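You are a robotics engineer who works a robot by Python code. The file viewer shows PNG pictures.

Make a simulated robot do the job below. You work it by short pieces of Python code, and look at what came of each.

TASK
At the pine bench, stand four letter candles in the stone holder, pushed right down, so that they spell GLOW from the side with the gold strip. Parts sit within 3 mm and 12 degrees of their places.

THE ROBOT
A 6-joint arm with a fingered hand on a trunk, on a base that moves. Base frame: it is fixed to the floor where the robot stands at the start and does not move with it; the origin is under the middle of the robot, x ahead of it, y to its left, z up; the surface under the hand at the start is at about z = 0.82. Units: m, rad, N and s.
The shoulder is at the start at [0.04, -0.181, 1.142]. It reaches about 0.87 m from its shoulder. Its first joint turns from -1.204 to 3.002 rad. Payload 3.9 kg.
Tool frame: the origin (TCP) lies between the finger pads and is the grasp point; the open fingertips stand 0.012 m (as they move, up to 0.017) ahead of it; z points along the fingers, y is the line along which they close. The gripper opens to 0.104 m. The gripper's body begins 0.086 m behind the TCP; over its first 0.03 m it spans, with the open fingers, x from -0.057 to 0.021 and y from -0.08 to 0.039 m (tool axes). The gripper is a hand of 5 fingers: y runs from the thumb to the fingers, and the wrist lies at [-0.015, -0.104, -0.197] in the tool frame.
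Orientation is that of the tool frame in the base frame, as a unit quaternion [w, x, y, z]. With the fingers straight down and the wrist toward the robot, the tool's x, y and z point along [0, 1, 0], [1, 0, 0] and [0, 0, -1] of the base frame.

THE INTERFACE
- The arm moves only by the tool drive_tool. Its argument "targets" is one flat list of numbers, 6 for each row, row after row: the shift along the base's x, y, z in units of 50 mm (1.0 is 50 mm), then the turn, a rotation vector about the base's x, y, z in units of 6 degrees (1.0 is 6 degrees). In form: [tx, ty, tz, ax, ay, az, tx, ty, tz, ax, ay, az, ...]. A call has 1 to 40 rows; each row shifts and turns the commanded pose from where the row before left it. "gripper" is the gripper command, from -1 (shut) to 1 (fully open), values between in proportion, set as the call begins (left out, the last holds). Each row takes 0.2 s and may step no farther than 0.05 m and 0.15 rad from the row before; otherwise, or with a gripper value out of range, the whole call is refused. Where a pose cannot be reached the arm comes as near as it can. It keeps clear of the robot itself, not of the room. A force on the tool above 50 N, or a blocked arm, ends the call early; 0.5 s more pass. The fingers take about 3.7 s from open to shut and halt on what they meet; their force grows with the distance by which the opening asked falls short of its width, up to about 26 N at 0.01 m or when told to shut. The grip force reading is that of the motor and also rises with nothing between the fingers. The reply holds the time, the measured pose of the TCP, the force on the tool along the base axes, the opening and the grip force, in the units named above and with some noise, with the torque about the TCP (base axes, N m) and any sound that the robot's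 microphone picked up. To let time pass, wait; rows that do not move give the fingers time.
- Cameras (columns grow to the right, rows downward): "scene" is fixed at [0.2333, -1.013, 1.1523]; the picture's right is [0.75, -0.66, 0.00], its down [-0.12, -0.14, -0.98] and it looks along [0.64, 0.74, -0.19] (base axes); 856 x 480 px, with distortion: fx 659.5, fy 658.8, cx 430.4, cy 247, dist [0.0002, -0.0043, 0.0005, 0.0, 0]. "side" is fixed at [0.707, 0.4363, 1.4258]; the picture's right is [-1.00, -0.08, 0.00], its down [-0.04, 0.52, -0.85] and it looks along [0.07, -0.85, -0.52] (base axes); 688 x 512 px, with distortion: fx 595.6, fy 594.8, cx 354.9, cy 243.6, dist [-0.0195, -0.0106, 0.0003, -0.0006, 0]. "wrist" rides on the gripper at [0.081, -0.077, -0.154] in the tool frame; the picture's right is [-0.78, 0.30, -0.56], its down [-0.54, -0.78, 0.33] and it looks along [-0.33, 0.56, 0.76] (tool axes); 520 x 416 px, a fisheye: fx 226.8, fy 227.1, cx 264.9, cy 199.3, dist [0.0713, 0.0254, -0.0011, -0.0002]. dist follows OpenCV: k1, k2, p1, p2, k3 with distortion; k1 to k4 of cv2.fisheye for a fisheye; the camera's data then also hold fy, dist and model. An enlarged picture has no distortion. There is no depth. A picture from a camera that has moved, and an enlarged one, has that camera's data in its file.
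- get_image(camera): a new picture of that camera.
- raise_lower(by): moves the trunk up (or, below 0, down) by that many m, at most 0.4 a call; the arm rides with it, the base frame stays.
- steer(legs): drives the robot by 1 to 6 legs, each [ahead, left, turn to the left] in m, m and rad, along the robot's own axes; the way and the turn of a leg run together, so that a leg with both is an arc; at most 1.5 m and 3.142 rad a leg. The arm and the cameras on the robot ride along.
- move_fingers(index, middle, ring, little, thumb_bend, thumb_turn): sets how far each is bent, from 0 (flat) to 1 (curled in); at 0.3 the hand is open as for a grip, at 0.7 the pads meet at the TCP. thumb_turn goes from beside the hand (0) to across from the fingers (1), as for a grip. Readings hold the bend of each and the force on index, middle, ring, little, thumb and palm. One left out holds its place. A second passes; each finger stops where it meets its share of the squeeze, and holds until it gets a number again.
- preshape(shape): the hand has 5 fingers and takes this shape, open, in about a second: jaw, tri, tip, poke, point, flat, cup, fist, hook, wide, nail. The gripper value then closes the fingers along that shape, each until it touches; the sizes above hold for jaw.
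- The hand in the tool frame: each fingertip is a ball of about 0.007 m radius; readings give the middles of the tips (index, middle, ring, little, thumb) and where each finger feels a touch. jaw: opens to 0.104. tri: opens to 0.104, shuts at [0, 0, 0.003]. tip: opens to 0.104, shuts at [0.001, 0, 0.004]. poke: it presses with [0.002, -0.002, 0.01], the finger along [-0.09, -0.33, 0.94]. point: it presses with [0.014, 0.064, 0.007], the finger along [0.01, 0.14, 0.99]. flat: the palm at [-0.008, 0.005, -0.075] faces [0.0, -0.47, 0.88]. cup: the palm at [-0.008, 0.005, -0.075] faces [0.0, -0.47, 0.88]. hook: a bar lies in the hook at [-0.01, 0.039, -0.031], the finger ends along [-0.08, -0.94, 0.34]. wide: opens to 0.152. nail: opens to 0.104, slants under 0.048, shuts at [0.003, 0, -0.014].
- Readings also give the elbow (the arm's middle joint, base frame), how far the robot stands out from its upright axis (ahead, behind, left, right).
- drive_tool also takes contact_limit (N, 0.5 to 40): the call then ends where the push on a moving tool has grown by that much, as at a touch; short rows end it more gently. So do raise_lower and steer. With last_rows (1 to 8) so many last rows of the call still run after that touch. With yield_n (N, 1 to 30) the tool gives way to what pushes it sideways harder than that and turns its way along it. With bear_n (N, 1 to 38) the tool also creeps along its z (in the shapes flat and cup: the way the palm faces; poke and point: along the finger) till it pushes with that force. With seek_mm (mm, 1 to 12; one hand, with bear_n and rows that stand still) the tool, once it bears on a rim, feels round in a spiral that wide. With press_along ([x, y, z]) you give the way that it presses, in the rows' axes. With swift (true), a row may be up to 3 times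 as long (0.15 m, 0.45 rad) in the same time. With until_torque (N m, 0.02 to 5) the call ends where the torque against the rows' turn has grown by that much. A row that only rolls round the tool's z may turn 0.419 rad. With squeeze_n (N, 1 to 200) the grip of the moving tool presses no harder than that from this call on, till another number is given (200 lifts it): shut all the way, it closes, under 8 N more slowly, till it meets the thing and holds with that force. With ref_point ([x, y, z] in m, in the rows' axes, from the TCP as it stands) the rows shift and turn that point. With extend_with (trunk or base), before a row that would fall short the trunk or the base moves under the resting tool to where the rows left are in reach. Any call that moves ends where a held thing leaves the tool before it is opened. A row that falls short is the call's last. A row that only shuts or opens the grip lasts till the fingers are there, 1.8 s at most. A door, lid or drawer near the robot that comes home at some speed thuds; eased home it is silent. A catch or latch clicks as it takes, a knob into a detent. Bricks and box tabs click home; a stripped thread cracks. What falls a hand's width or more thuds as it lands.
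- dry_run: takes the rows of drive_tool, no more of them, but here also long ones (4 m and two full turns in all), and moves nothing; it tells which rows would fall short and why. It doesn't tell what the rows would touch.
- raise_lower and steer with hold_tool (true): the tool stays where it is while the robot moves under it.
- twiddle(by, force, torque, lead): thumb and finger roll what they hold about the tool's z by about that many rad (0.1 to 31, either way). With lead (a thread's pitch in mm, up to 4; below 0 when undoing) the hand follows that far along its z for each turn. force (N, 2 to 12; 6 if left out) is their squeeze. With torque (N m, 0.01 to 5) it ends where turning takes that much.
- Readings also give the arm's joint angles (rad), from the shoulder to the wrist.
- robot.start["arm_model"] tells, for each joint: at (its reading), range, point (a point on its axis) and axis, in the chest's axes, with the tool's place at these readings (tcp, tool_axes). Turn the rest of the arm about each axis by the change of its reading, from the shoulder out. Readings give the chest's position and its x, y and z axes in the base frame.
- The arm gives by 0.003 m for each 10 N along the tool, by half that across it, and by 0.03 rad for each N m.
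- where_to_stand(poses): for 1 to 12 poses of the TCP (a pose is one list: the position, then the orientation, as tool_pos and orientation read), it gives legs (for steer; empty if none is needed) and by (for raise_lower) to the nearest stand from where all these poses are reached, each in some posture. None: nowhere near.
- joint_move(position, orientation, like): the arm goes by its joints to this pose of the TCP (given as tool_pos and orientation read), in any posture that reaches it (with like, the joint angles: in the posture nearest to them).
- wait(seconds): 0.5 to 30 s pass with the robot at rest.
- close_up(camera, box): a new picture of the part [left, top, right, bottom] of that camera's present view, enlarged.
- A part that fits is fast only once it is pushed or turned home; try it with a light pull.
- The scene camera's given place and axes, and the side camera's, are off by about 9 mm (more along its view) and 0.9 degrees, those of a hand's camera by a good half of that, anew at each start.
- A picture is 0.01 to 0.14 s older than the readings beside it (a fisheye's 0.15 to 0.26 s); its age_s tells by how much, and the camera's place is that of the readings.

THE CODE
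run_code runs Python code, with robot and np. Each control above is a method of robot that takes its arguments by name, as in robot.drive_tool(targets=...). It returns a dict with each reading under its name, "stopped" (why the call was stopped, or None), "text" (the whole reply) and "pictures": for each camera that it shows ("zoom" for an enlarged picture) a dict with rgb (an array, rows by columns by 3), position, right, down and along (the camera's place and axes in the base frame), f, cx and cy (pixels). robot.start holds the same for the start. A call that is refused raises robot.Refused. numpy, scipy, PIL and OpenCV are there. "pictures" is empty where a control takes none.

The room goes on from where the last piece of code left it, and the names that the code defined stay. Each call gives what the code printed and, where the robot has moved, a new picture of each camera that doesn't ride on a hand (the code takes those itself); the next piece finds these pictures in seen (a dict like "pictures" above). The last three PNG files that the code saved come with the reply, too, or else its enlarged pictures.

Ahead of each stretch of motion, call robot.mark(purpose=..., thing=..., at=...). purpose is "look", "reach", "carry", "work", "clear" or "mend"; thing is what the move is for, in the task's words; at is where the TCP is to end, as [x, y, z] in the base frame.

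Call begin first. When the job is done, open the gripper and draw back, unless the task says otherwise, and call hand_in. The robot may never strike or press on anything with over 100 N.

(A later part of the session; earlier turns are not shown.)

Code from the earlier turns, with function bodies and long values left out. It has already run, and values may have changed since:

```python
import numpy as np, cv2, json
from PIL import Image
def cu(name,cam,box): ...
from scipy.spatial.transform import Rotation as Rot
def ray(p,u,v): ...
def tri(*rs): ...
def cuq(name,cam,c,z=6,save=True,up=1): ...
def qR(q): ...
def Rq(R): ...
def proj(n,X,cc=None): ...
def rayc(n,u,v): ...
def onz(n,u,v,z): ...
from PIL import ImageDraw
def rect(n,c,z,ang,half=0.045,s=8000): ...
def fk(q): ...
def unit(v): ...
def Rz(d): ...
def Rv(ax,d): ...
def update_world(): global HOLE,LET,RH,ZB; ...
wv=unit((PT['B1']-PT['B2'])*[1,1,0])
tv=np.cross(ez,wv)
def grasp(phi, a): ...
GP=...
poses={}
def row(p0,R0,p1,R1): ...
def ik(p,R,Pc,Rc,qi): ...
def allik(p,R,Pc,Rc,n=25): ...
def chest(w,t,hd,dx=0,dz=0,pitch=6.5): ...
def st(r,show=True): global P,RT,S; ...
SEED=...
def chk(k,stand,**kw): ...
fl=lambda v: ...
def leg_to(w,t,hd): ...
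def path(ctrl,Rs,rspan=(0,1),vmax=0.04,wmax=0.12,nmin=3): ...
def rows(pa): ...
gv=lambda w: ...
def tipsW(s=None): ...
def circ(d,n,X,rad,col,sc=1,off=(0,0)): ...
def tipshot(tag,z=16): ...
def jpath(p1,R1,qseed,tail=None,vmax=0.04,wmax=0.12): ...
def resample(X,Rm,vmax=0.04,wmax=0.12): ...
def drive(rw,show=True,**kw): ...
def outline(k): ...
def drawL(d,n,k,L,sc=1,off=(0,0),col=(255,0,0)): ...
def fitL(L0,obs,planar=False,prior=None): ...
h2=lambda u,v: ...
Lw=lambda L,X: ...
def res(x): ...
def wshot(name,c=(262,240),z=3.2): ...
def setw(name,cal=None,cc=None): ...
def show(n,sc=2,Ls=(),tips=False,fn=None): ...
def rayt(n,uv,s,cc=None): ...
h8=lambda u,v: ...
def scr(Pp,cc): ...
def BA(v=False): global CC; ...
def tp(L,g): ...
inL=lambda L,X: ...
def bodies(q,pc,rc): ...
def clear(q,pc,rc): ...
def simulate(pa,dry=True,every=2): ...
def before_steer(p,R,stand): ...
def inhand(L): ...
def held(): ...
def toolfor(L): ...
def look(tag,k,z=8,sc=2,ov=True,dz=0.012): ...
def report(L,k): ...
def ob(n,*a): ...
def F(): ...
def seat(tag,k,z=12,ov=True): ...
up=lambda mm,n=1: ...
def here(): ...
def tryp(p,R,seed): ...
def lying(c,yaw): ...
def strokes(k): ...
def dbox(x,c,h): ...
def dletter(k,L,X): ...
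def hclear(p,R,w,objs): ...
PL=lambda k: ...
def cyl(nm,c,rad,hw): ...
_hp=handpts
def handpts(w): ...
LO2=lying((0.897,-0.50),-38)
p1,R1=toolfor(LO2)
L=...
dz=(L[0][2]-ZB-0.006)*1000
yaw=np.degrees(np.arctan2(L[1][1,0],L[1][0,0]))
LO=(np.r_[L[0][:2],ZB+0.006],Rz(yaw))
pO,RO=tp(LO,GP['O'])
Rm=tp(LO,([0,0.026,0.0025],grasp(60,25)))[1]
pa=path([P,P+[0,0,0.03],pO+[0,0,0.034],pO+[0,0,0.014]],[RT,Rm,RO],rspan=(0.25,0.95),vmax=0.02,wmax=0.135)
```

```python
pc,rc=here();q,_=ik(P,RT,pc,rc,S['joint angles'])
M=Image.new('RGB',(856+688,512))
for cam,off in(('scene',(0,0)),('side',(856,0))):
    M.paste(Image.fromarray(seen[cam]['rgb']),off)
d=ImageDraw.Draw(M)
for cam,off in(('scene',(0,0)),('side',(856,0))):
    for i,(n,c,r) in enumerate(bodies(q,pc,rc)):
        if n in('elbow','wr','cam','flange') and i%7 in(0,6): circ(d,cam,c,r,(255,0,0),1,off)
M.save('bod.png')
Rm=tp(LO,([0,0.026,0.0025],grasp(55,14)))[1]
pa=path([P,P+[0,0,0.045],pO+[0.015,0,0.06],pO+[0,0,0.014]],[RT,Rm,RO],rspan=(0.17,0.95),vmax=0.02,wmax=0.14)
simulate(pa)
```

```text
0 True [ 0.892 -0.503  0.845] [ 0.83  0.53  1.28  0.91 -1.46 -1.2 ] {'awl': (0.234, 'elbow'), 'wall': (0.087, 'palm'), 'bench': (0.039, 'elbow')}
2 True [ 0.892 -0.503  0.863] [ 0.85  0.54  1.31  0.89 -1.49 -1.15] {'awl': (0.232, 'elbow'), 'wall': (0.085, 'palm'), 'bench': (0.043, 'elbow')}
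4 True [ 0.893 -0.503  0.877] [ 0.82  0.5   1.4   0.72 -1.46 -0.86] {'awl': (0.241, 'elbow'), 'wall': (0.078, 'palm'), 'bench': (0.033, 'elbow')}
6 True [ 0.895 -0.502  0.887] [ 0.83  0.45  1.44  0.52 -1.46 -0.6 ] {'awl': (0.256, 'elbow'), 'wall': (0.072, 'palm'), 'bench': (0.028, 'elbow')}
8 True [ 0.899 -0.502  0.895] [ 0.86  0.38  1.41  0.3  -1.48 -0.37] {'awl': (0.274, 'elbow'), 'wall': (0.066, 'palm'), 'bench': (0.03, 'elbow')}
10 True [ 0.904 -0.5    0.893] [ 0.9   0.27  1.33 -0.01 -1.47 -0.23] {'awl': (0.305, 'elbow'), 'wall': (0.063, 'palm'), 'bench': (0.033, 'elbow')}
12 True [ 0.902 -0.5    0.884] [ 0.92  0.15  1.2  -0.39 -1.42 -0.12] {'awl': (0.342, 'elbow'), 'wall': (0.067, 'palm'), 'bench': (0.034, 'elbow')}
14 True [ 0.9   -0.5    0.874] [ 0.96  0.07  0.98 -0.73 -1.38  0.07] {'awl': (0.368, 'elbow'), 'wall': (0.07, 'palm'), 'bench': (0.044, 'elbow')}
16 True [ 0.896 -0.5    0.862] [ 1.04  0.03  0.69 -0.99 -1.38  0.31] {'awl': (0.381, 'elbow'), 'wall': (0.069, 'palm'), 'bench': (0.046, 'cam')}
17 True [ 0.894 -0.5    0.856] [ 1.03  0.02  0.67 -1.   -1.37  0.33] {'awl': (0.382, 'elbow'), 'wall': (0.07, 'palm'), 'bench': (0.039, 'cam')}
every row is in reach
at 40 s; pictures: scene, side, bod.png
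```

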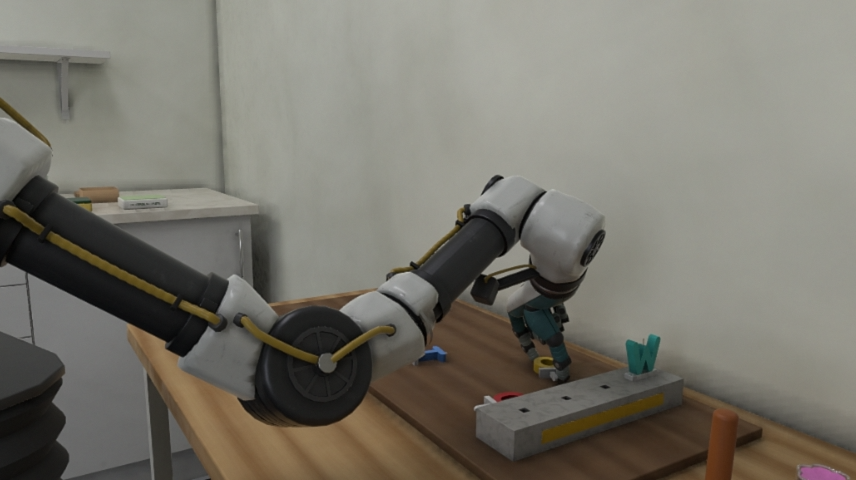

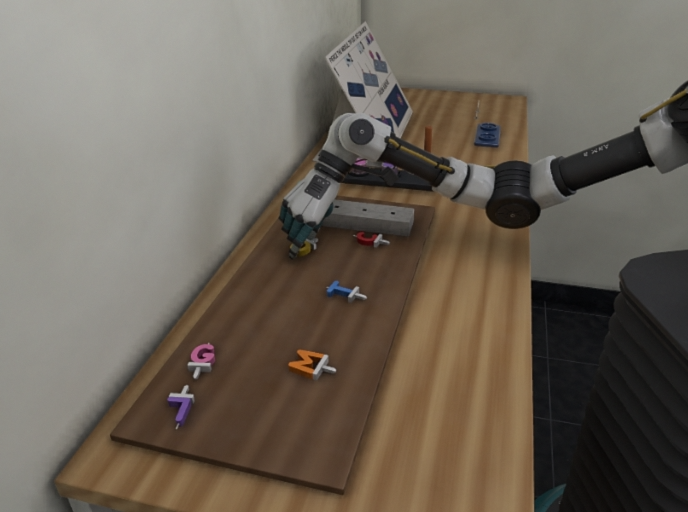

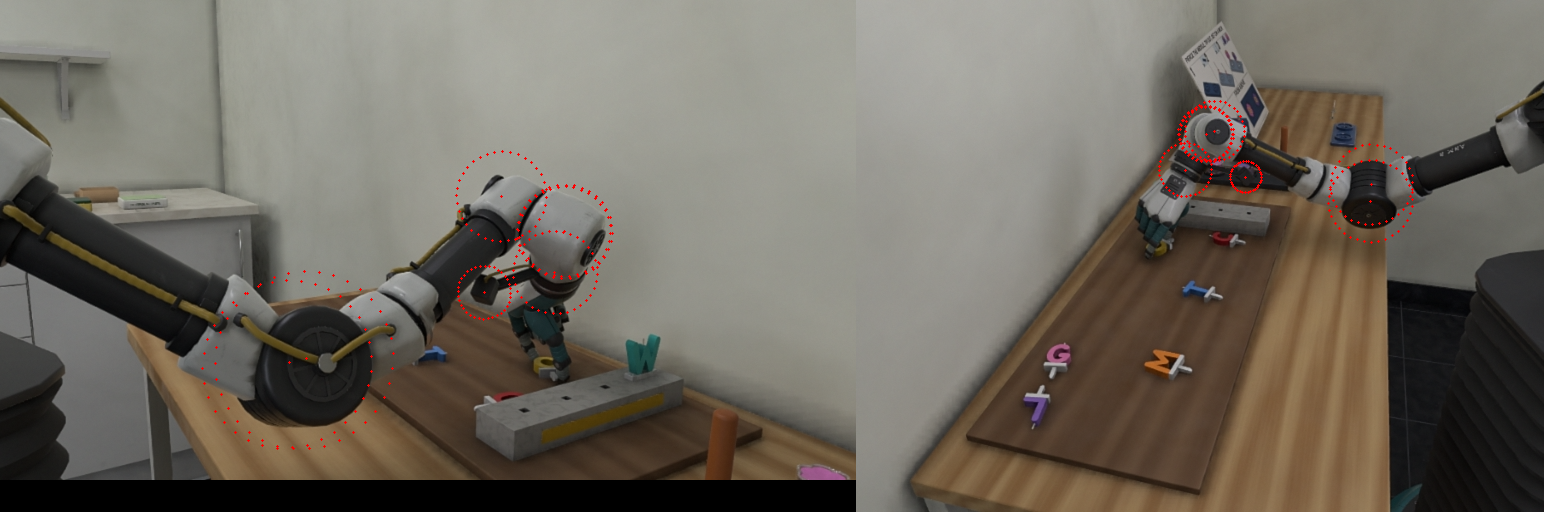

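```python
robot.mark(purpose='reach',thing='letter candle O',at=fl(pO))
drive(rows(pa)+[0]*6,show=False);F()
print('err',(P-pa[0][-1])*1000,np.degrees(Rot.from_matrix(RT@RO.T).as_rotvec()),inL(LO,tipsW()[[0,4]]))
cuq('b4d','side',proj('side',Lw(LO,(0,20,10))),z=10,save=False);show('b4d',2,[('O',LO)],True)
cuq('b4c','scene',proj('scene',Lw(LO,(0,20,10))),z=7,save=False);show('b4c',2,[('O',LO)],True)
wshot('b4w',c=(262,240),z=4);show('b4w',2,[('O',LO)],True)
```

```text
t 44.1 F(r,u,n) [-0.2 -0.8  0.3] T [ 0.04  0.04 -0.01] ff [0.1, 0.0, 0.1, 0.0, 0.0, 0.0] w 0.0532 []
err [-0.8986 -0.1843 -0.9554] [-0.017   0.2012  0.0236] [[ 31.4273  36.3816  15.7183]
 [-33.6065  13.6211  15.5448]]
at 44 s; pictures: scene, side, b4d.png, b4c.png, b4w.png
```

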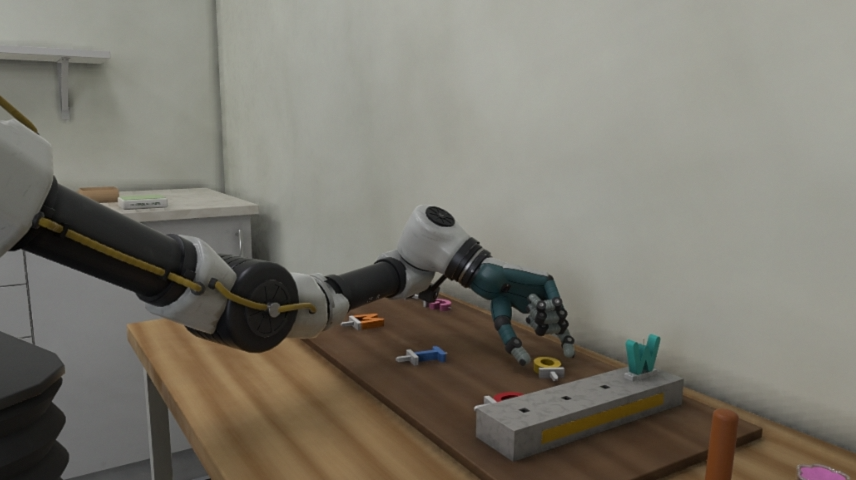

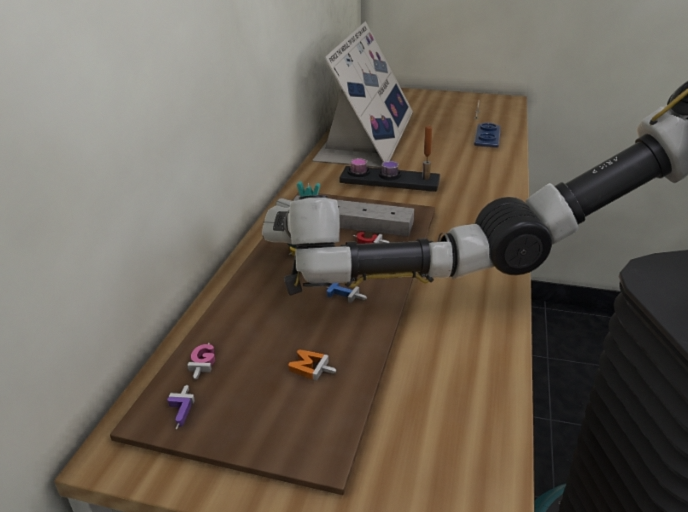

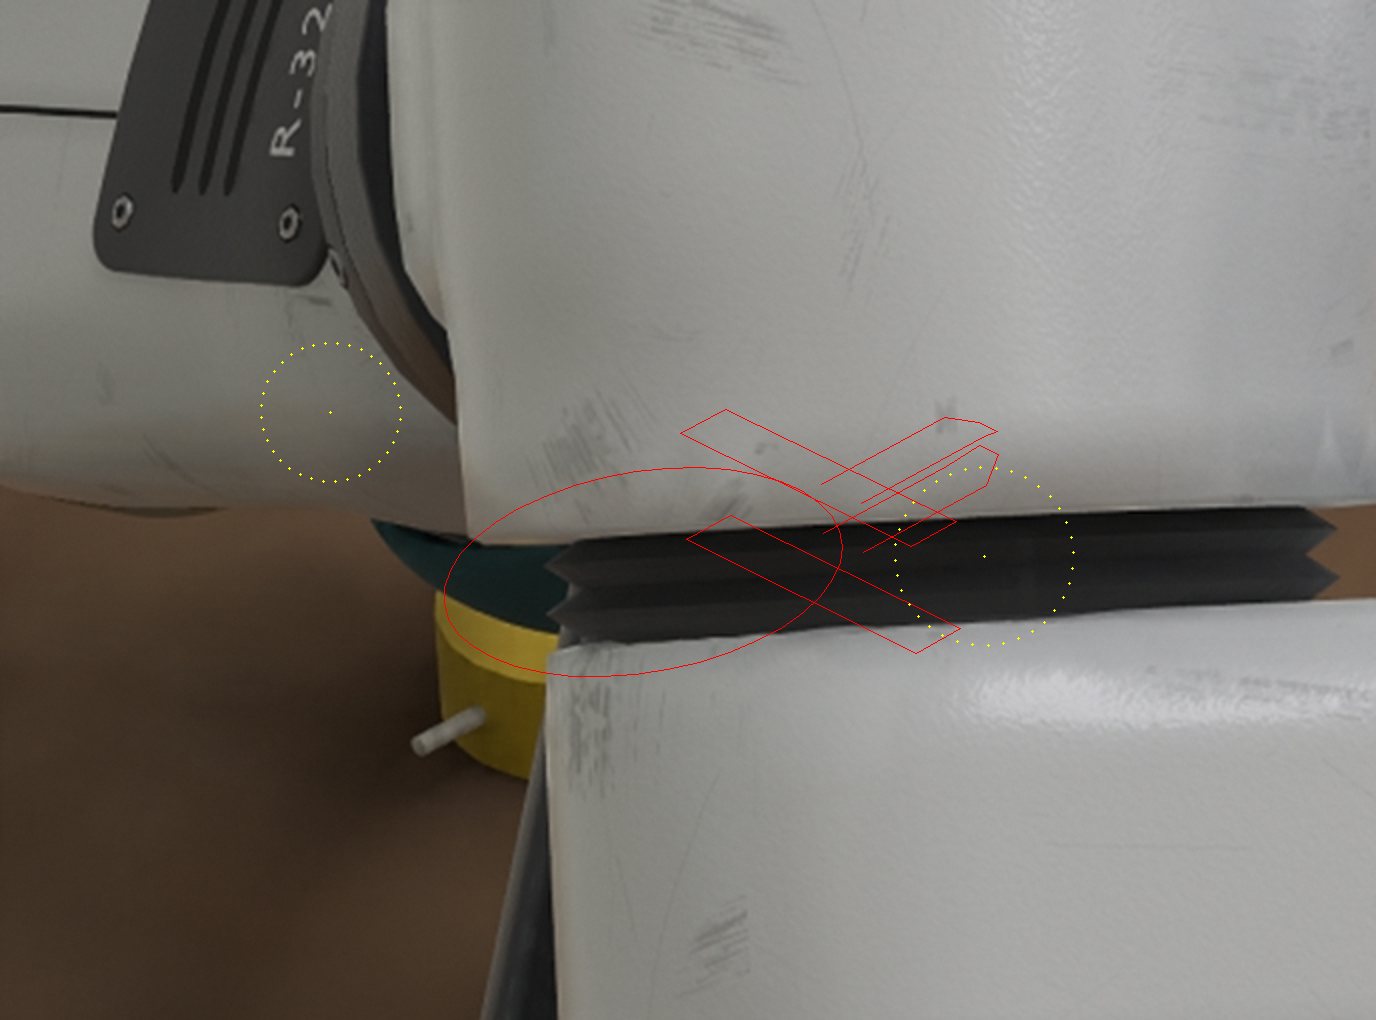

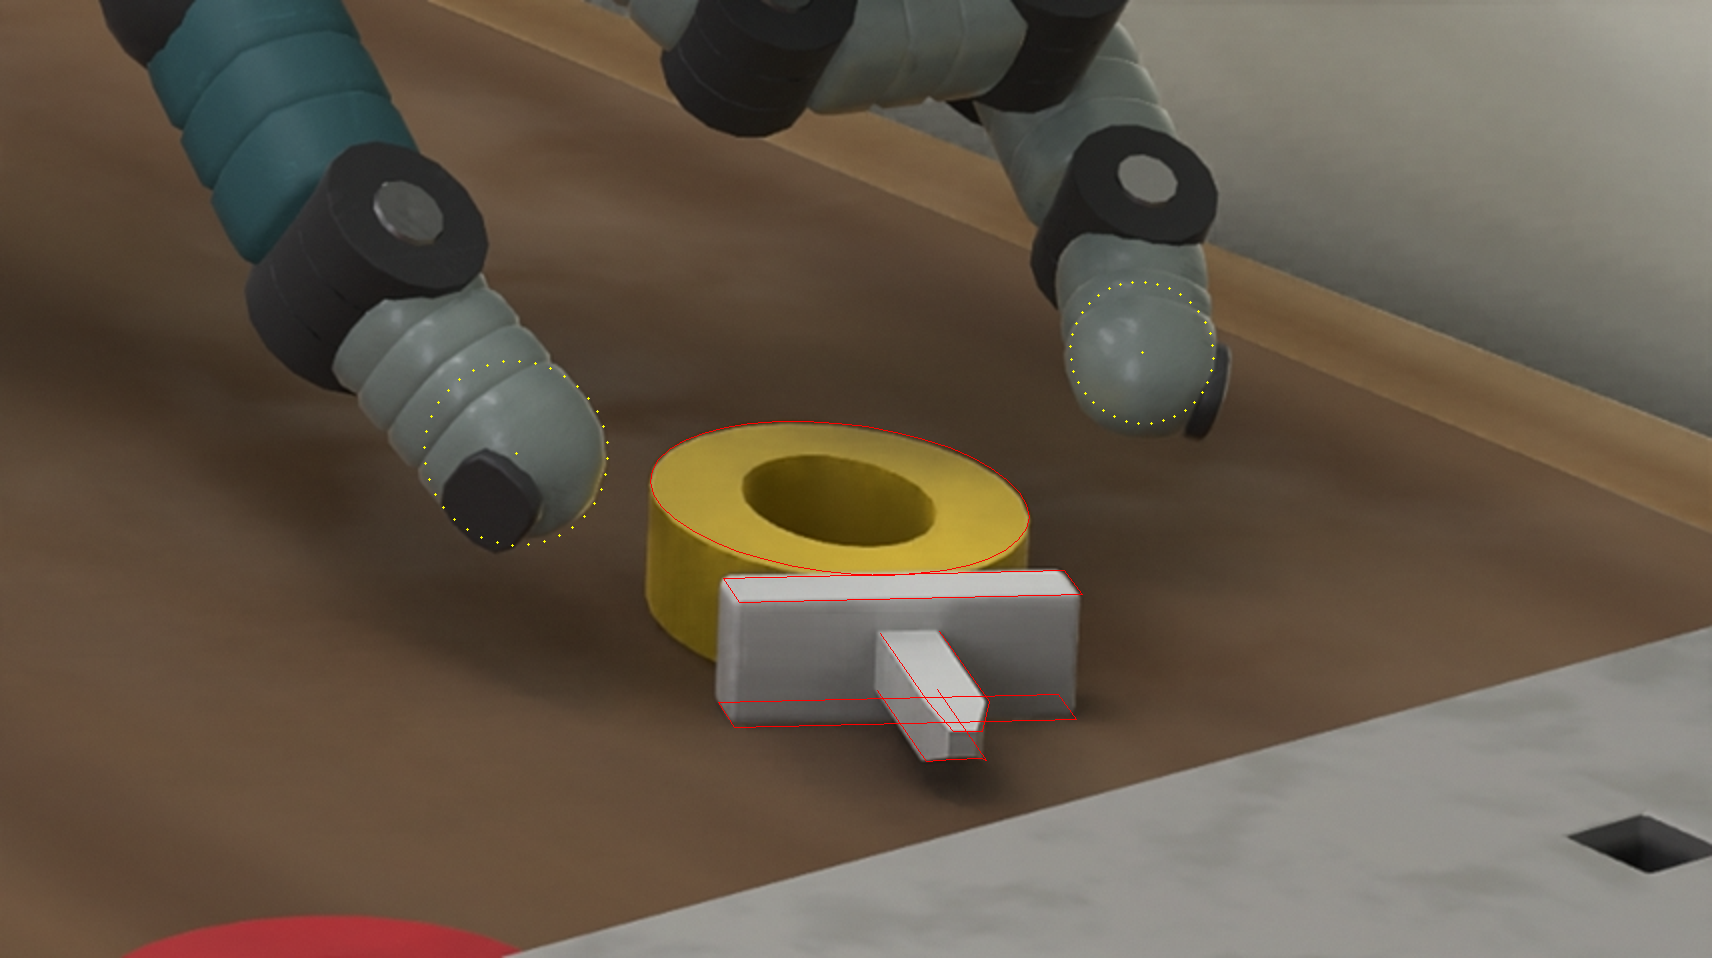

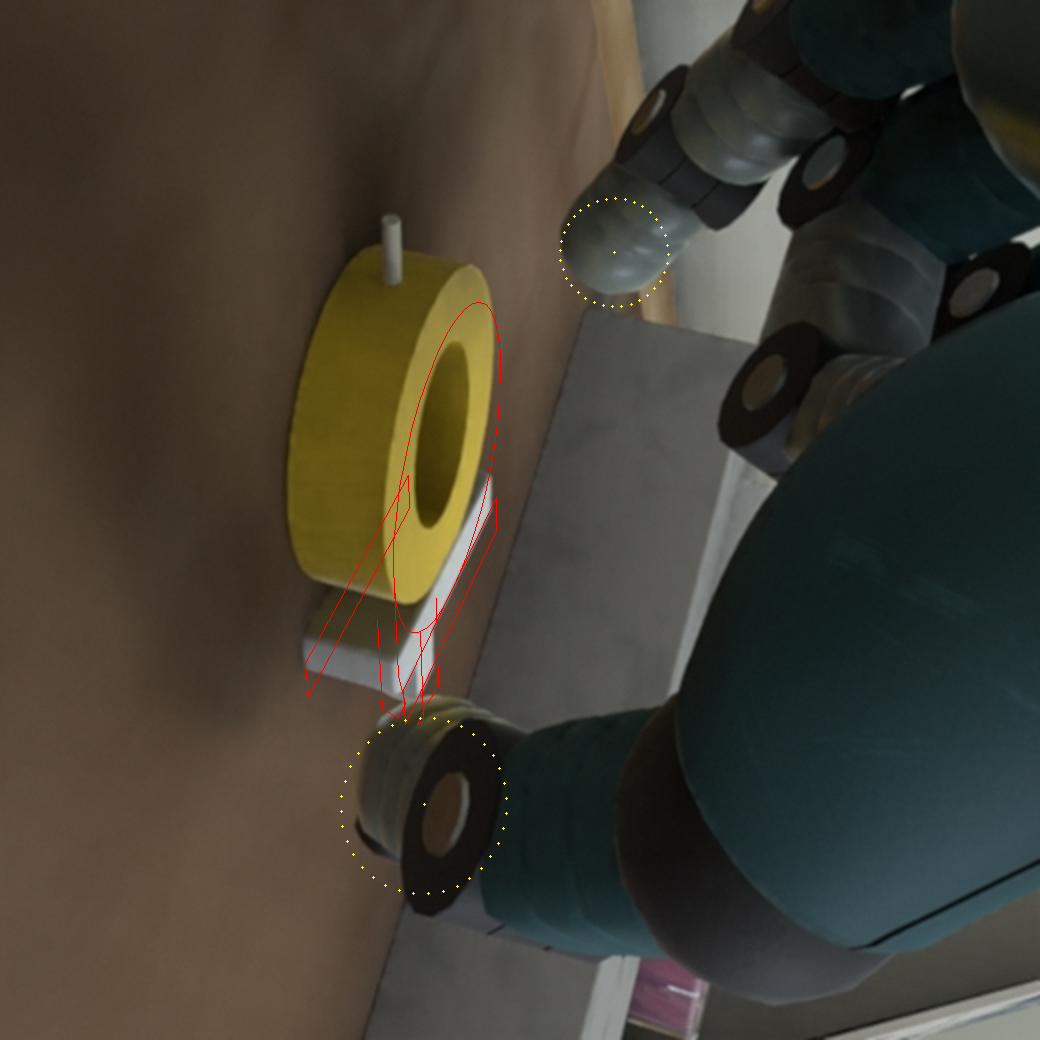

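```python
LO=(Lw(LO,(0,1.8,0)),LO[1])
pO,RO=tp(LO,GP['O']);tgt=pO+[0,0,-0.0006]
pa=path([P,tgt+[0,0,0.006],tgt],[RT,RO],vmax=0.008)
drive(rows(pa)+[0]*6,show=False,contact_limit=3,gripper=gv(0.043));F();print(inL(LO,tipsW()[[0,4]]))
cuq('b5c','scene',proj('scene',Lw(LO,(0,20,5))),z=8,save=False);show('b5c',2,[],True)
wshot('b5w',c=(262,240),z=4);show('b5w',2,[('O',LO)],True)
```

```text
t 45.3 F(r,u,n) [0.9 1.5 0.5] T [0.04 0.01 0.02] ff [0.0, 0.0, 0.0, 0.0, 0.0, 0.0] w 0.0401 []
[[ 27.0495  37.8818   3.5471]
 [-27.6262  18.524    3.7672]]
at 45 s; pictures: scene, side, b5c.png, b5w.png
```

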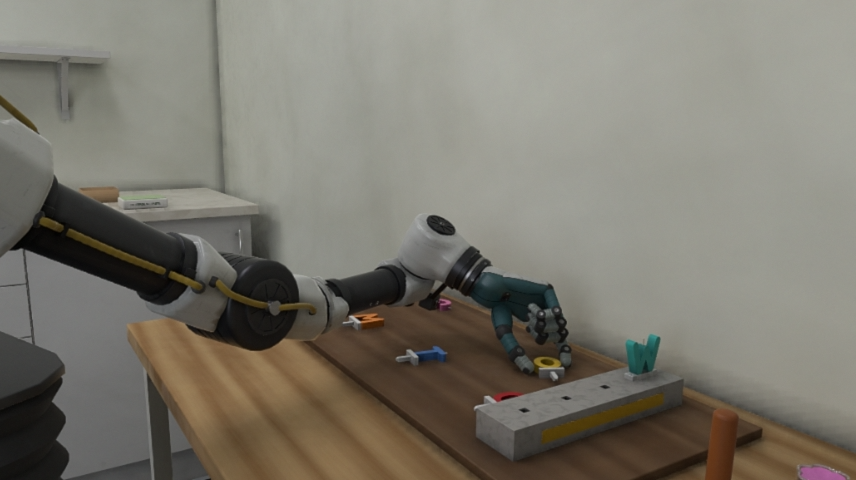

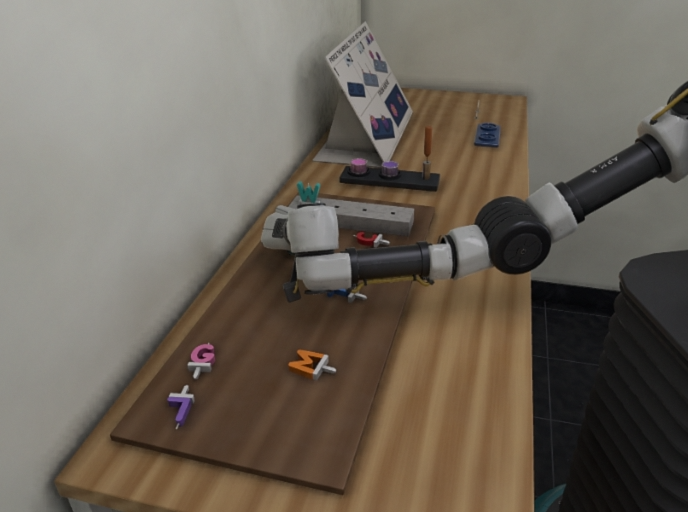

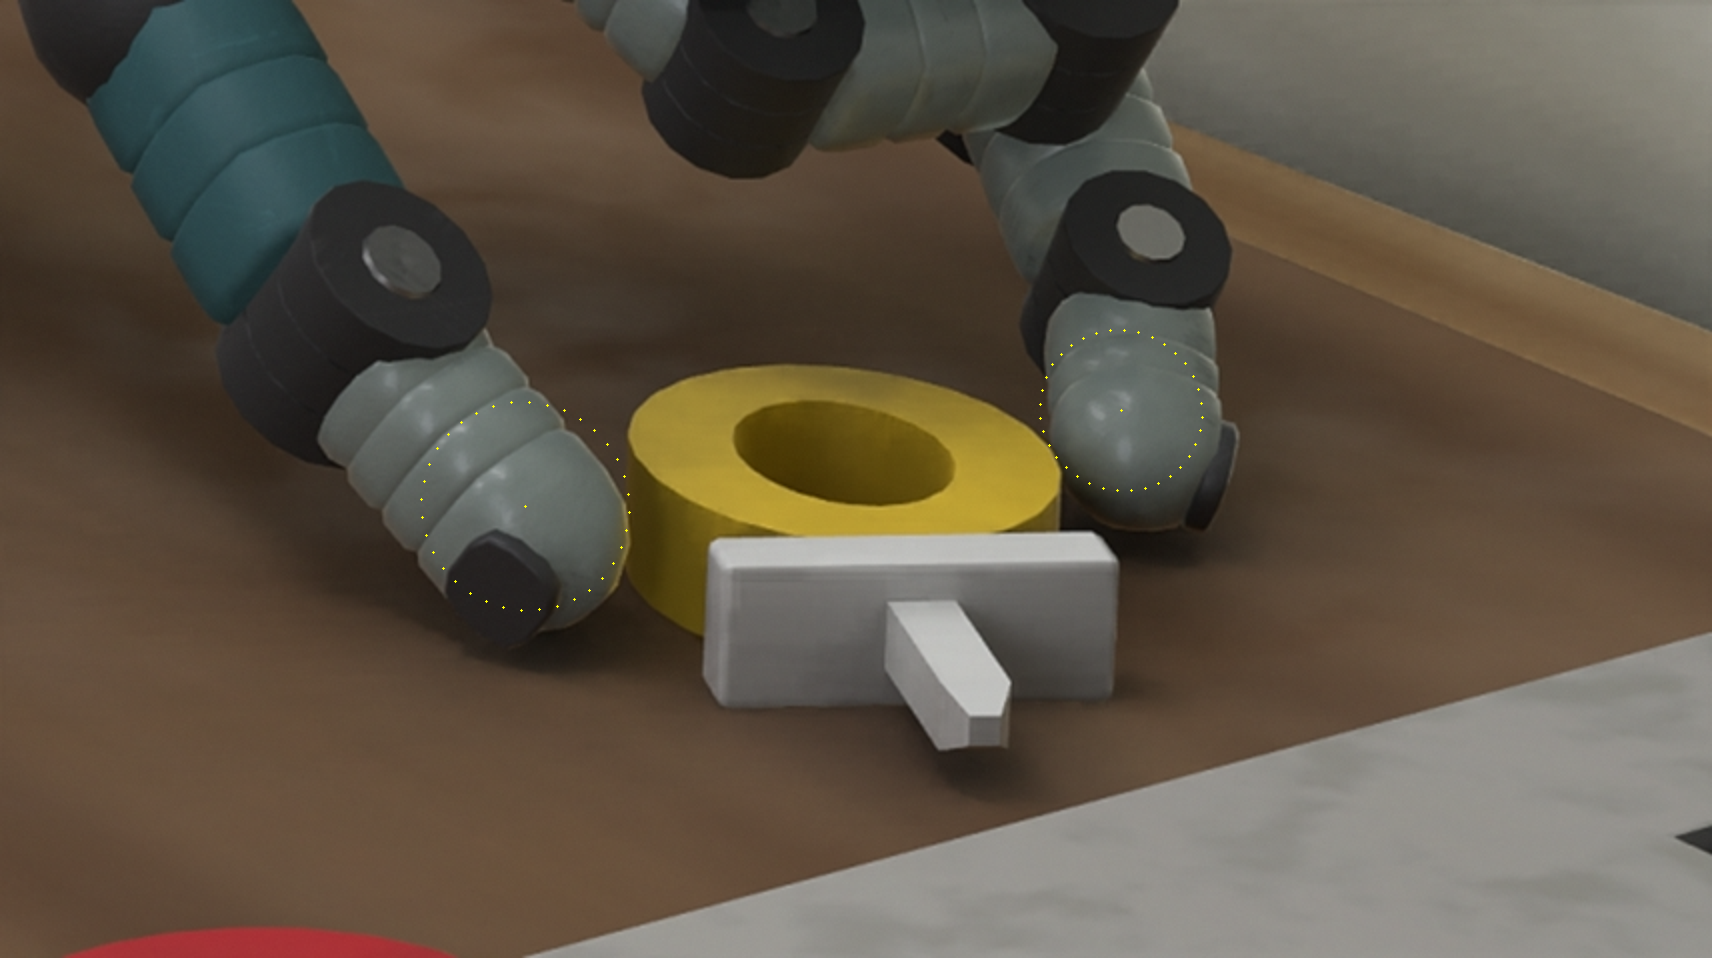

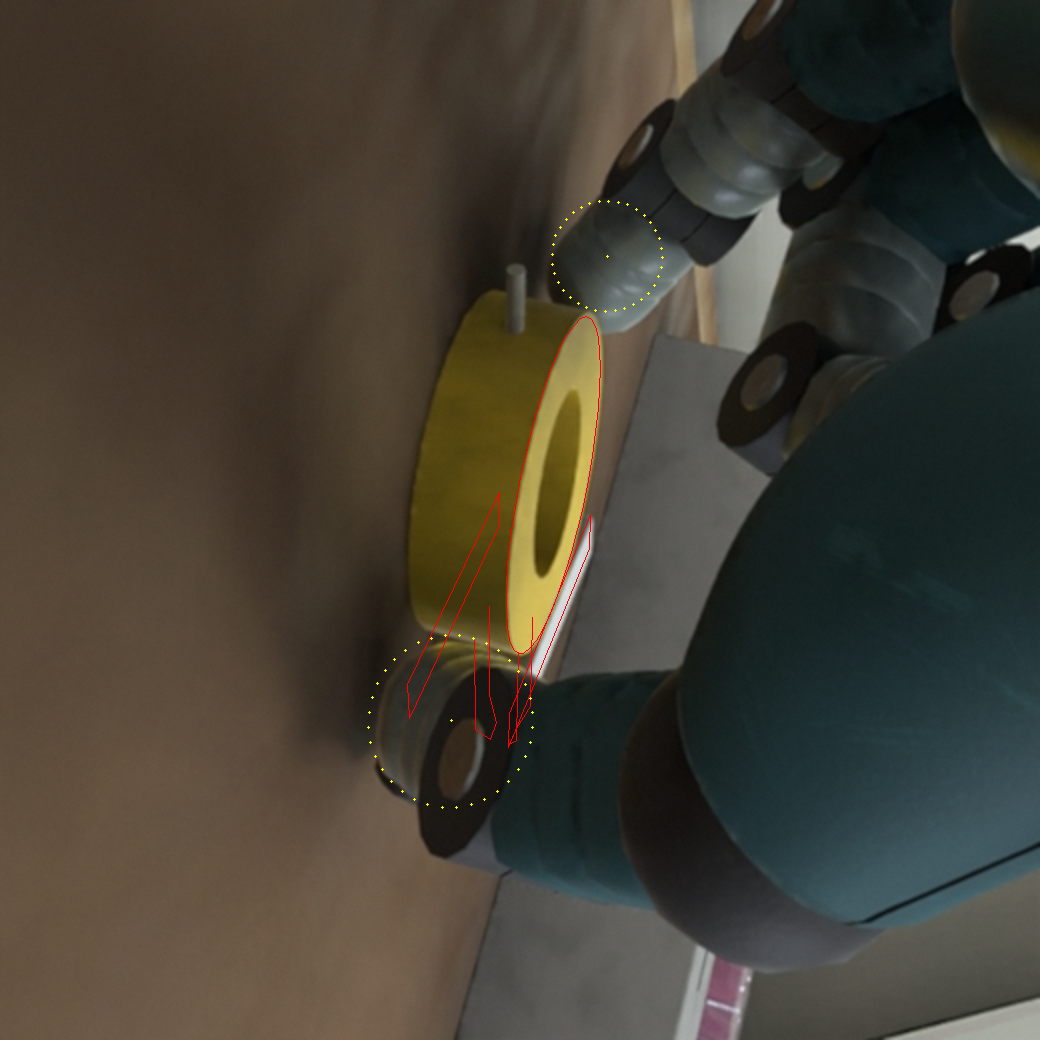

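```python
drive([0]*6,gripper=-1,show=False);F();print(inL(LO,tipsW()[[0,4]]),S['text'].split('touch:')[-1].split('\n')[0])
cuq('b6c','scene',proj('scene',Lw(LO,(0,20,5))),z=8,save=False);show('b6c',2,[('O',LO)],True)
wshot('b6w',c=(262,240),z=4);show('b6w',2)
IH=inhand(LO)
p1,R1=toolfor((HOLE['O']+[0,0,0.05]-0.002*RH[:,0],RH))
pa=path([P,P+[0,0,0.10],(P+p1)/2*[1,1,0]+[0.02,0,0.975],p1+[0,0.01,0.025],p1],[RT,R1],rspan=(0.08,0.92),vmax=0.03,wmax=0.13)
simulate(pa)
```

```text
t 46.7 F(r,u,n) [-0.4  0.  -0. ] T [ 0.01  0.06 -0.  ] ff [15.3, 0.0, 0.1, 0.0, 15.4, 0.1] w 0.0277 []
[[ 18.9331  33.8141   2.849 ]
 [-21.8589  20.2068   4.3279]]  [[-0.0005, 0.0164, 0.0037], -, -, -, [0.0, -0.0183, 0.0029]]
0 True [ 0.896 -0.496  0.843] [ 1.05  0.02  0.6  -1.01 -1.35  0.37] {'awl': (0.384, 'elbow'), 'wall': (0.068, 'palm'), 'bench': (0.025, 'cam')}
2 True [ 0.896 -0.497  0.875] [ 1.04  0.03  0.75 -0.95 -1.4   0.27] {'awl': (0.381, 'elbow'), 'wall': (0.07, 'palm'), 'bench': (0.063, 'elbow')}
4 True [ 0.895 -0.503  0.914] [ 0.99  0.09  1.09 -0.67 -1.47  0.14] {'awl': (0.361, 'elbow'), 'wall': (0.076, 'palm'), 'bench': (0.051, 'elbow')}
6 True [ 0.894 -0.513  0.942] [ 0.96  0.2   1.32 -0.35 -1.55  0.12] {'awl': (0.326, 'elbow'), 'wall': (0.082, 'palm'), 'bench': (0.045, 'elbow')}
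8 True [ 0.891 -0.532  0.96 ] [ 0.9   0.38  1.5   0.03 -1.57  0.22] {'awl': (0.272, 'elbow'), 'wall': (0.087, 'palm'), 'bench': (0.039, 'elbow')}
10 True [ 0.883 -0.557  0.969] [ 0.77  0.64  1.63  0.46 -1.44  0.41] {'awl': (0.217, 'elbow'), 'wall': (0.092, 'palm'), 'bench': (0.037, 'elbow')}
12 True [ 0.868 -0.582  0.972] [ 0.52  0.97  1.7   0.91 -1.08  0.59] {'awl': (0.175, 'fore'), 'wall': (0.102, 'palm'), 'bench': (0.065, 'elbow')}
14 True [ 0.844 -0.612  0.966] [ 0.02  1.47  1.69  1.58 -0.35  0.55] {'awl': (0.11, 'wr'), 'wall': (0.119, 'palm'), 'bench': (0.157, 'palm')}
16 True [ 0.834 -0.631  0.943] [-0.07  1.57  1.58  2.24 -0.27 -0.01] {'awl': (0.07, 'wr'), 'wall': (0.125, 'palm'), 'bench': (0.131, 'palm')}
every row is in reach
at 47 s; pictures: scene, side, b6c.png, b6w.png
```

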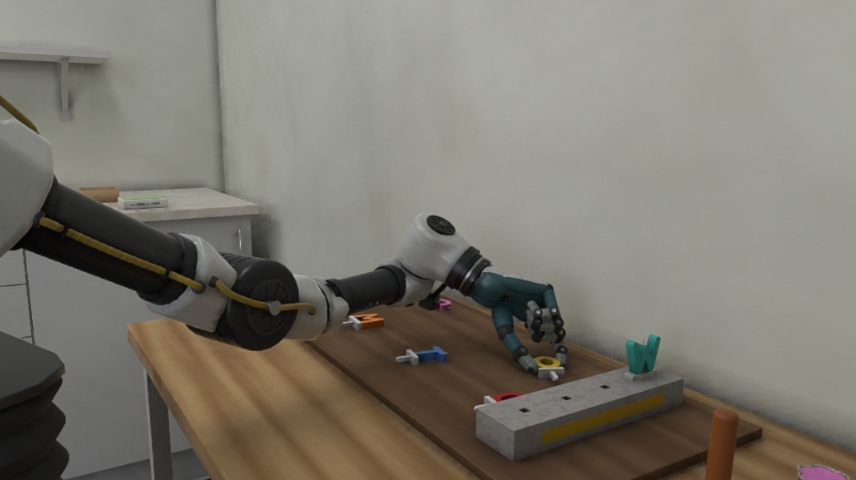

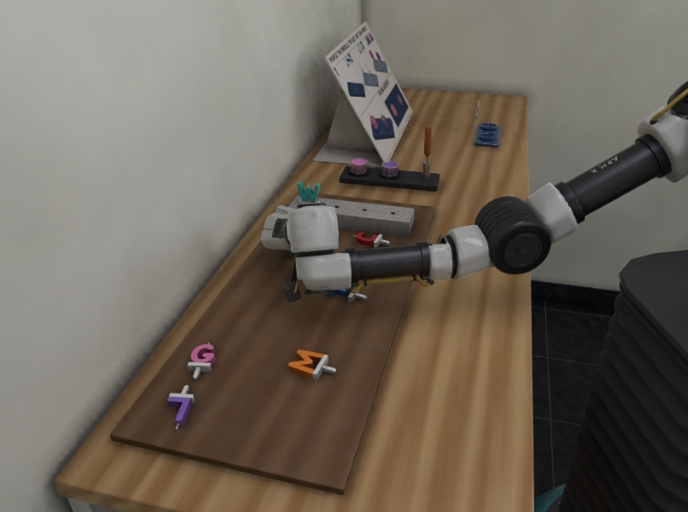

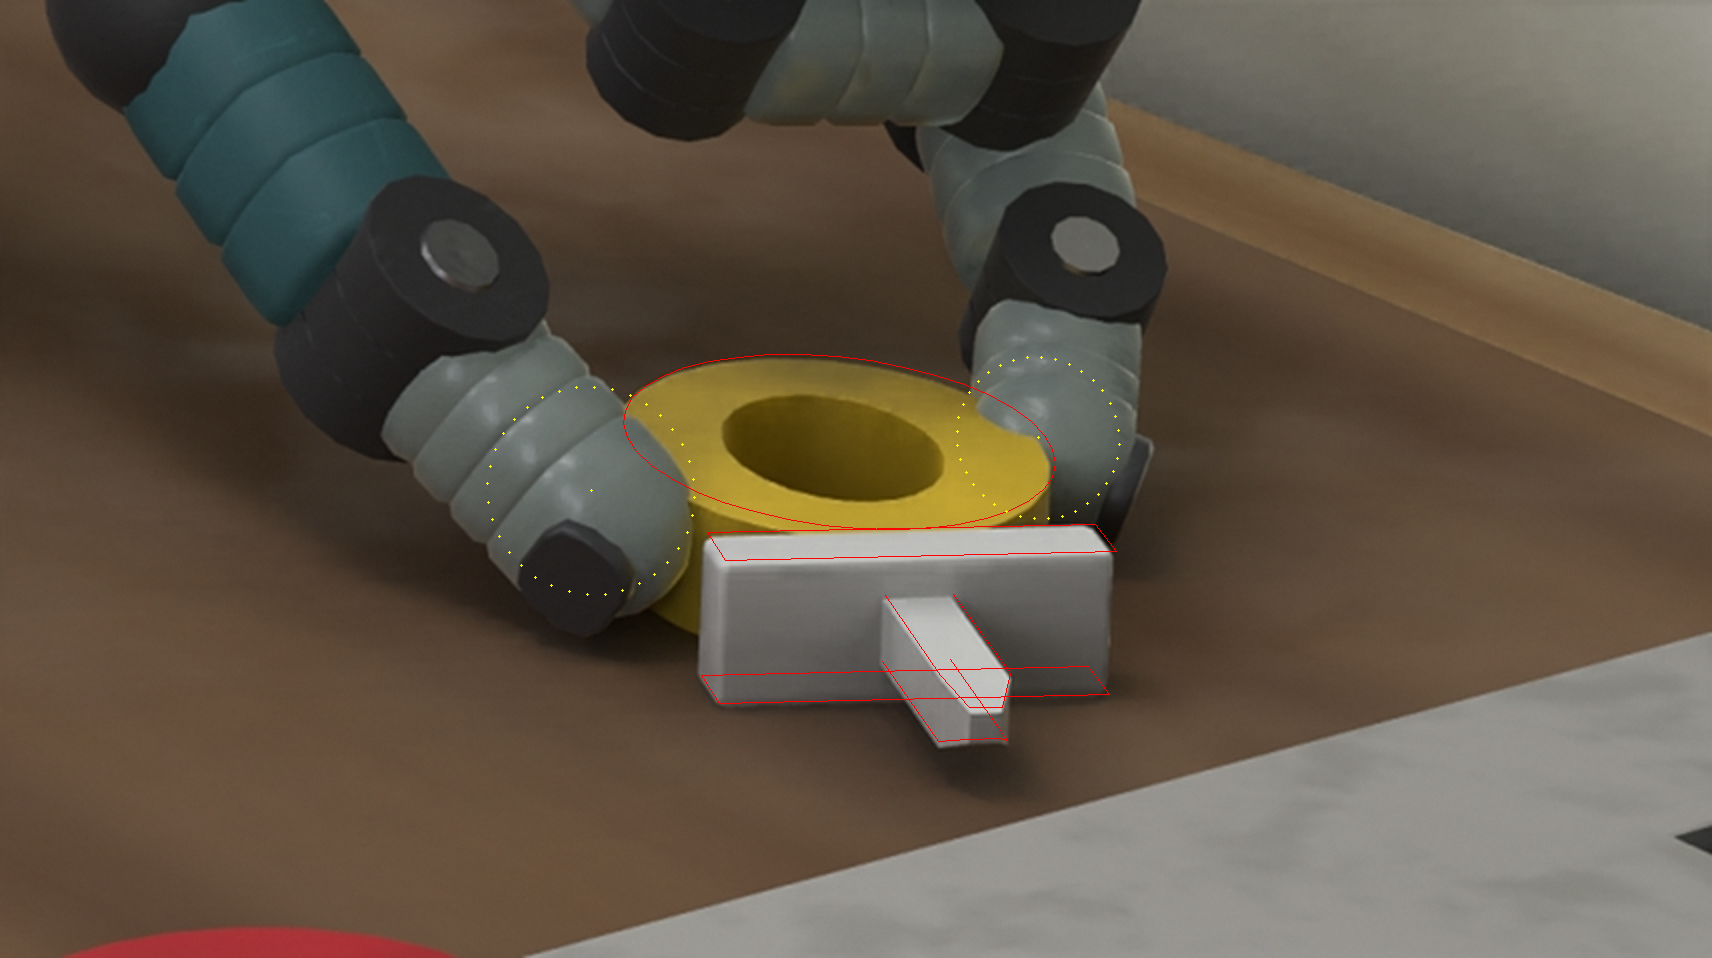

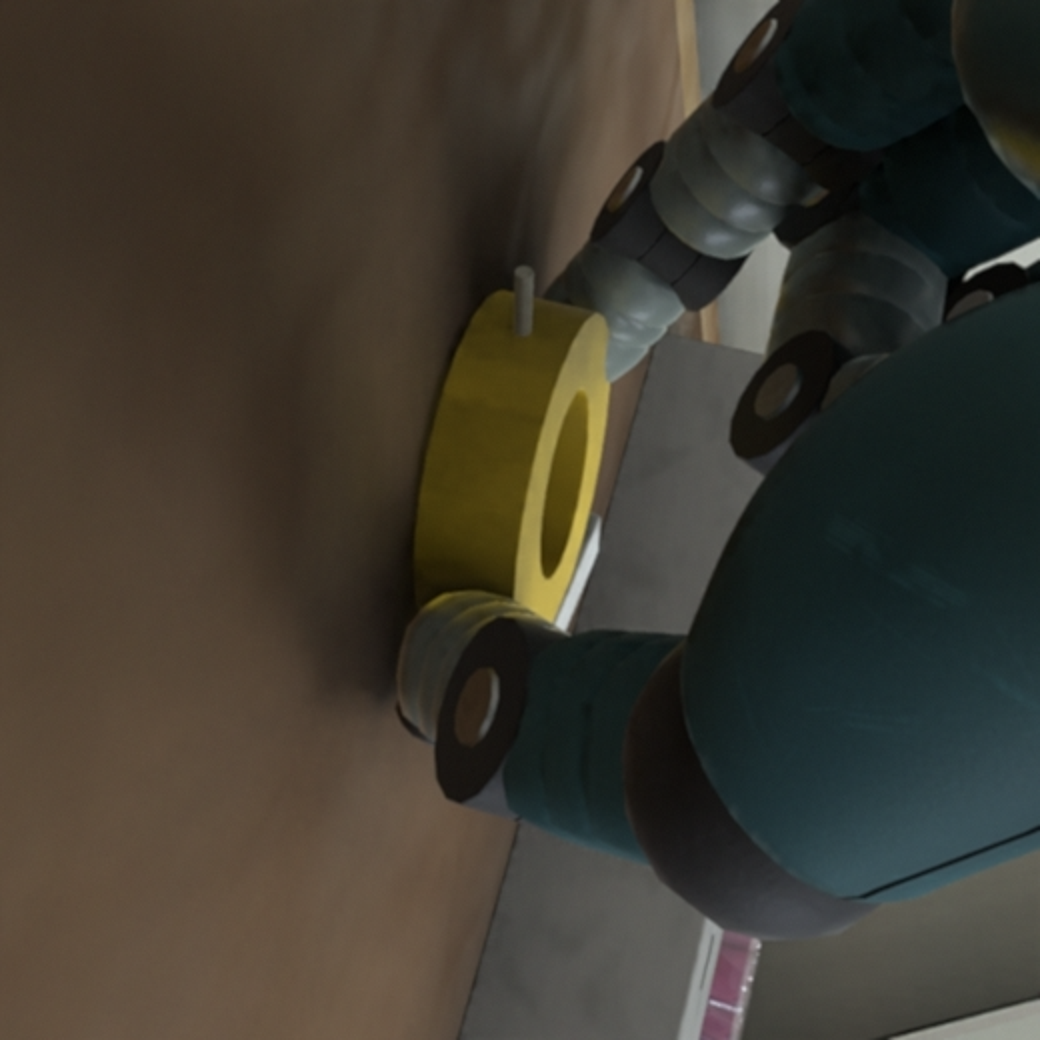

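```python
poses['Oi']=toolfor(PL('O'));poses['Oh']=(p1,R1);SEED['Oh']=SEED['Oi']
for hd in (8,5,2):
    for k in('Oh','Oi'):
        c=chk(k,(0.221,-0.23,hd));print(hd,k,c[0].round(2),clear(c[0],*chest(0.221,-0.23,hd)))
x,y,h=S['robot x, y, heading'];standO=(np.array([x,y,0])@wv,np.array([x,y,0])@tv,5)
pI,RI=toolfor((HOLE['O']+[0,0,0.06]-0.002*RH[:,0],RH))
p1,R1=before_steer(pI,RI,standO)
pa=path([P,P+[0.005,0,0.07],p1+[0.015,0.015,0.0],p1],[RT,R1],rspan=(0.08,1),vmax=0.03,wmax=0.13)
simulate(pa)
print([hclear(p,R,0.03,{'W':PL('W')})['W'] for p,R in zip(*pa)])
print([hclear(pI+(p1-pI)*f,RI,0.03,{'W':PL('W')})['W'] for f in np.linspace(0,1,6)])
```

```text
8 Oh [ 0.4   1.03  0.    1.59  1.42 -0.74  0.33] {'awl': (0.07, 'wr'), 'wall': (0.125, 'palm'), 'bench': (0.079, 'elbow')}
8 Oi [ 0.38  0.96  0.    1.52  1.43 -0.71  0.2 ] {'awl': (0.042, 'wr'), 'wall': (0.123, 'palm'), 'bench': (0.059, 'elbow')}
5 Oh [ 0.52  0.89  0.    1.56  1.32 -0.87  0.29] {'awl': (0.07, 'wr'), 'wall': (0.125, 'palm'), 'bench': (0.055, 'elbow')}
5 Oi [ 0.49  0.83  0.    1.48  1.34 -0.82  0.17] {'awl': (0.042, 'wr'), 'wall': (0.123, 'palm'), 'bench': (0.041, 'elbow')}
2 Oh [ 0.62  0.76  0.    1.52  1.24 -0.96  0.24] {'awl': (0.07, 'wr'), 'wall': (0.125, 'palm'), 'bench': (0.041, 'elbow')}
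2 Oi [ 0.58  0.72  0.    1.44  1.27 -0.9   0.13] {'awl': (0.042, 'wr'), 'wall': (0.123, 'palm'), 'bench': (0.03, 'elbow')}
0 True [ 0.896 -0.496  0.843] [ 1.05  0.02  0.6  -1.01 -1.35  0.37] {'awl': (0.384, 'elbow'), 'wall': (0.068, 'palm'), 'bench': (0.025, 'cam')}
2 True [ 0.898 -0.497  0.863] [ 1.02  0.04  0.77 -0.91 -1.37  0.27] {'awl': (0.379, 'elbow'), 'wall': (0.069, 'palm'), 'bench': (0.058, 'elbow')}
4 True [ 0.899 -0.497  0.882] [ 0.96  0.09  1.06 -0.63 -1.42  0.16] {'awl': (0.361, 'elbow'), 'wall': (0.074, 'palm'), 'bench': (0.042, 'elbow')}
6 True [ 0.9   -0.498  0.896] [ 0.91  0.18  1.27 -0.33 -1.46  0.13] {'awl': (0.334, 'elbow'), 'wall': (0.077, 'palm'), 'bench': (0.032, 'elbow')}
8 True [ 0.9   -0.498  0.91 ] [ 0.87  0.3   1.42 -0.01 -1.48  0.18] {'awl': (0.297, 'elbow'), 'wall': (0.078, 'palm'), 'bench': (0.025, 'elbow')}
10 True [ 0.9   -0.5    0.924] [ 0.8   0.45  1.53  0.34 -1.42  0.27] {'awl': (0.257, 'elbow'), 'wall': (0.077, 'palm'), 'bench': (0.023, 'elbow')}
12 True [ 0.9   -0.503  0.938] [ 0.73  0.62  1.57  0.69 -1.26  0.35] {'awl': (0.223, 'elbow'), 'wall': (0.075, 'palm'), 'bench': (0.027, 'elbow')}
14 True [ 0.893 -0.513  0.951] [ 0.63  0.79  1.57  1.07 -1.04  0.35] {'awl': (0.187, 'fore'), 'wall': (0.077, 'palm'), 'bench': (0.04, 'elbow')}
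16 True [ 0.884 -0.522  0.953] [ 0.55  0.89  1.55  1.32 -0.89  0.29] {'awl': (0.16, 'wr'), 'wall': (0.082, 'palm'), 'bench': (0.051, 'elbow')}
every row is in reach
[(120.1, 'inail'), (118.6, 'inail'), (118.9, 'inail'), (114.5, 'little'), (110.1, 'little'), (105.8, 'little'), (101.7, 'little'), (97.7, 'little'), (93.7, 'little'), (90.0, 'little'), (86.4, 'little'), (82.9, 'little'), (79.4, 'little'), (75.1, 'little'), (68.8, 'little'), (61.7, 'little'), (57.3, 'little')]
[(46.0, 'inail'), (46.1, 'index'), (47.8, 'little'), (44.2, 'little'), (46.4, 'little'), (57.3, 'little')]
at 47 s; pictures: scene, side
```

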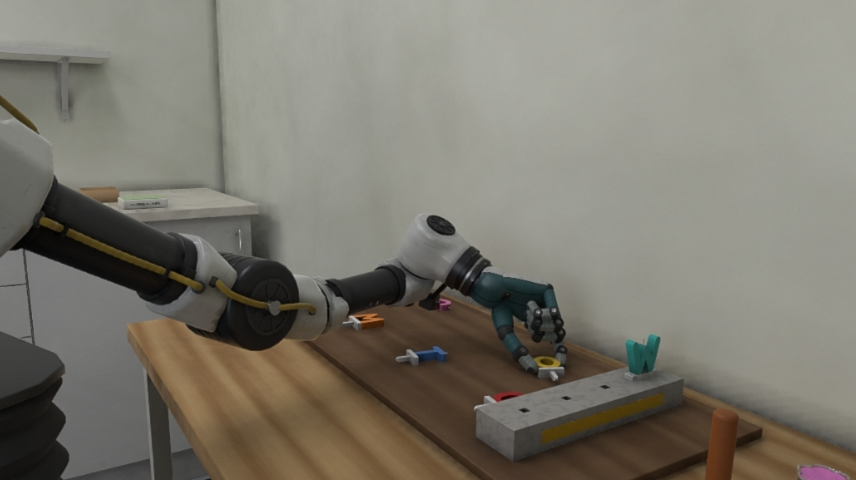

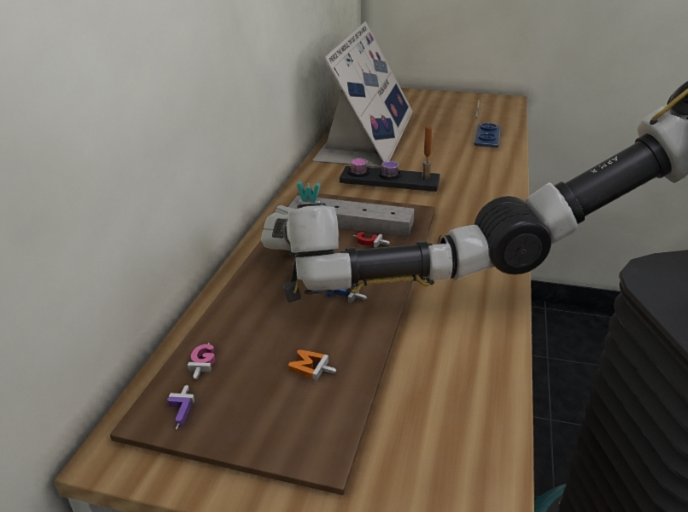

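```python
standO=standO[:2]+(7,)
p1,R1=before_steer(pI,RI,standO)
pa=path([P,P+[0.005,0,0.08],p1+[0.02,0.02,0.0],p1],[RT,R1],rspan=(0.1,1),vmax=0.03,wmax=0.13)
print(robot.dry_run(targets=rows(pa))['text'][:40],min(hclear(p,R,0.03,{'W':PL('W')})['W'] for p,R in zip(*pa)))
robot.mark(purpose='carry',thing='letter candle O',at=fl(poses['Oi'][0]))
r=drive(rows(pa),show=False);F()
if not r['stopped']:
    st(robot.steer(legs=leg_to(*standO)),False);F();report(held(),'O')
look('b7','O',z=8,dz=0.014,ov=False)
```

```text
every row is in reach
fingertips at the  (44.4, 'little')
t 50.4 F(r,u,n) [0.2 0.  0.4] T [0.03 0.   0.02] ff [16.3, 0.0, 0.0, 0.1, 16.6, 0.0] w 0.027 []
t 51.5 F(r,u,n) [-0.2 -0.1 -1.7] T [-0.01  0.    0.02] ff [15.0, 0.1, 0.0, 0.1, 15.1, 0.0] w 0.0257 []
letter rel. to its place (r,u,n mm): [-3.08 58.69 -0.13] peg tip [-3.2  38.69 -0.19] rot deg [ 0.16 -0.39 -0.34]
at 51 s; pictures: scene, side, b7c.png, b7d.png
```

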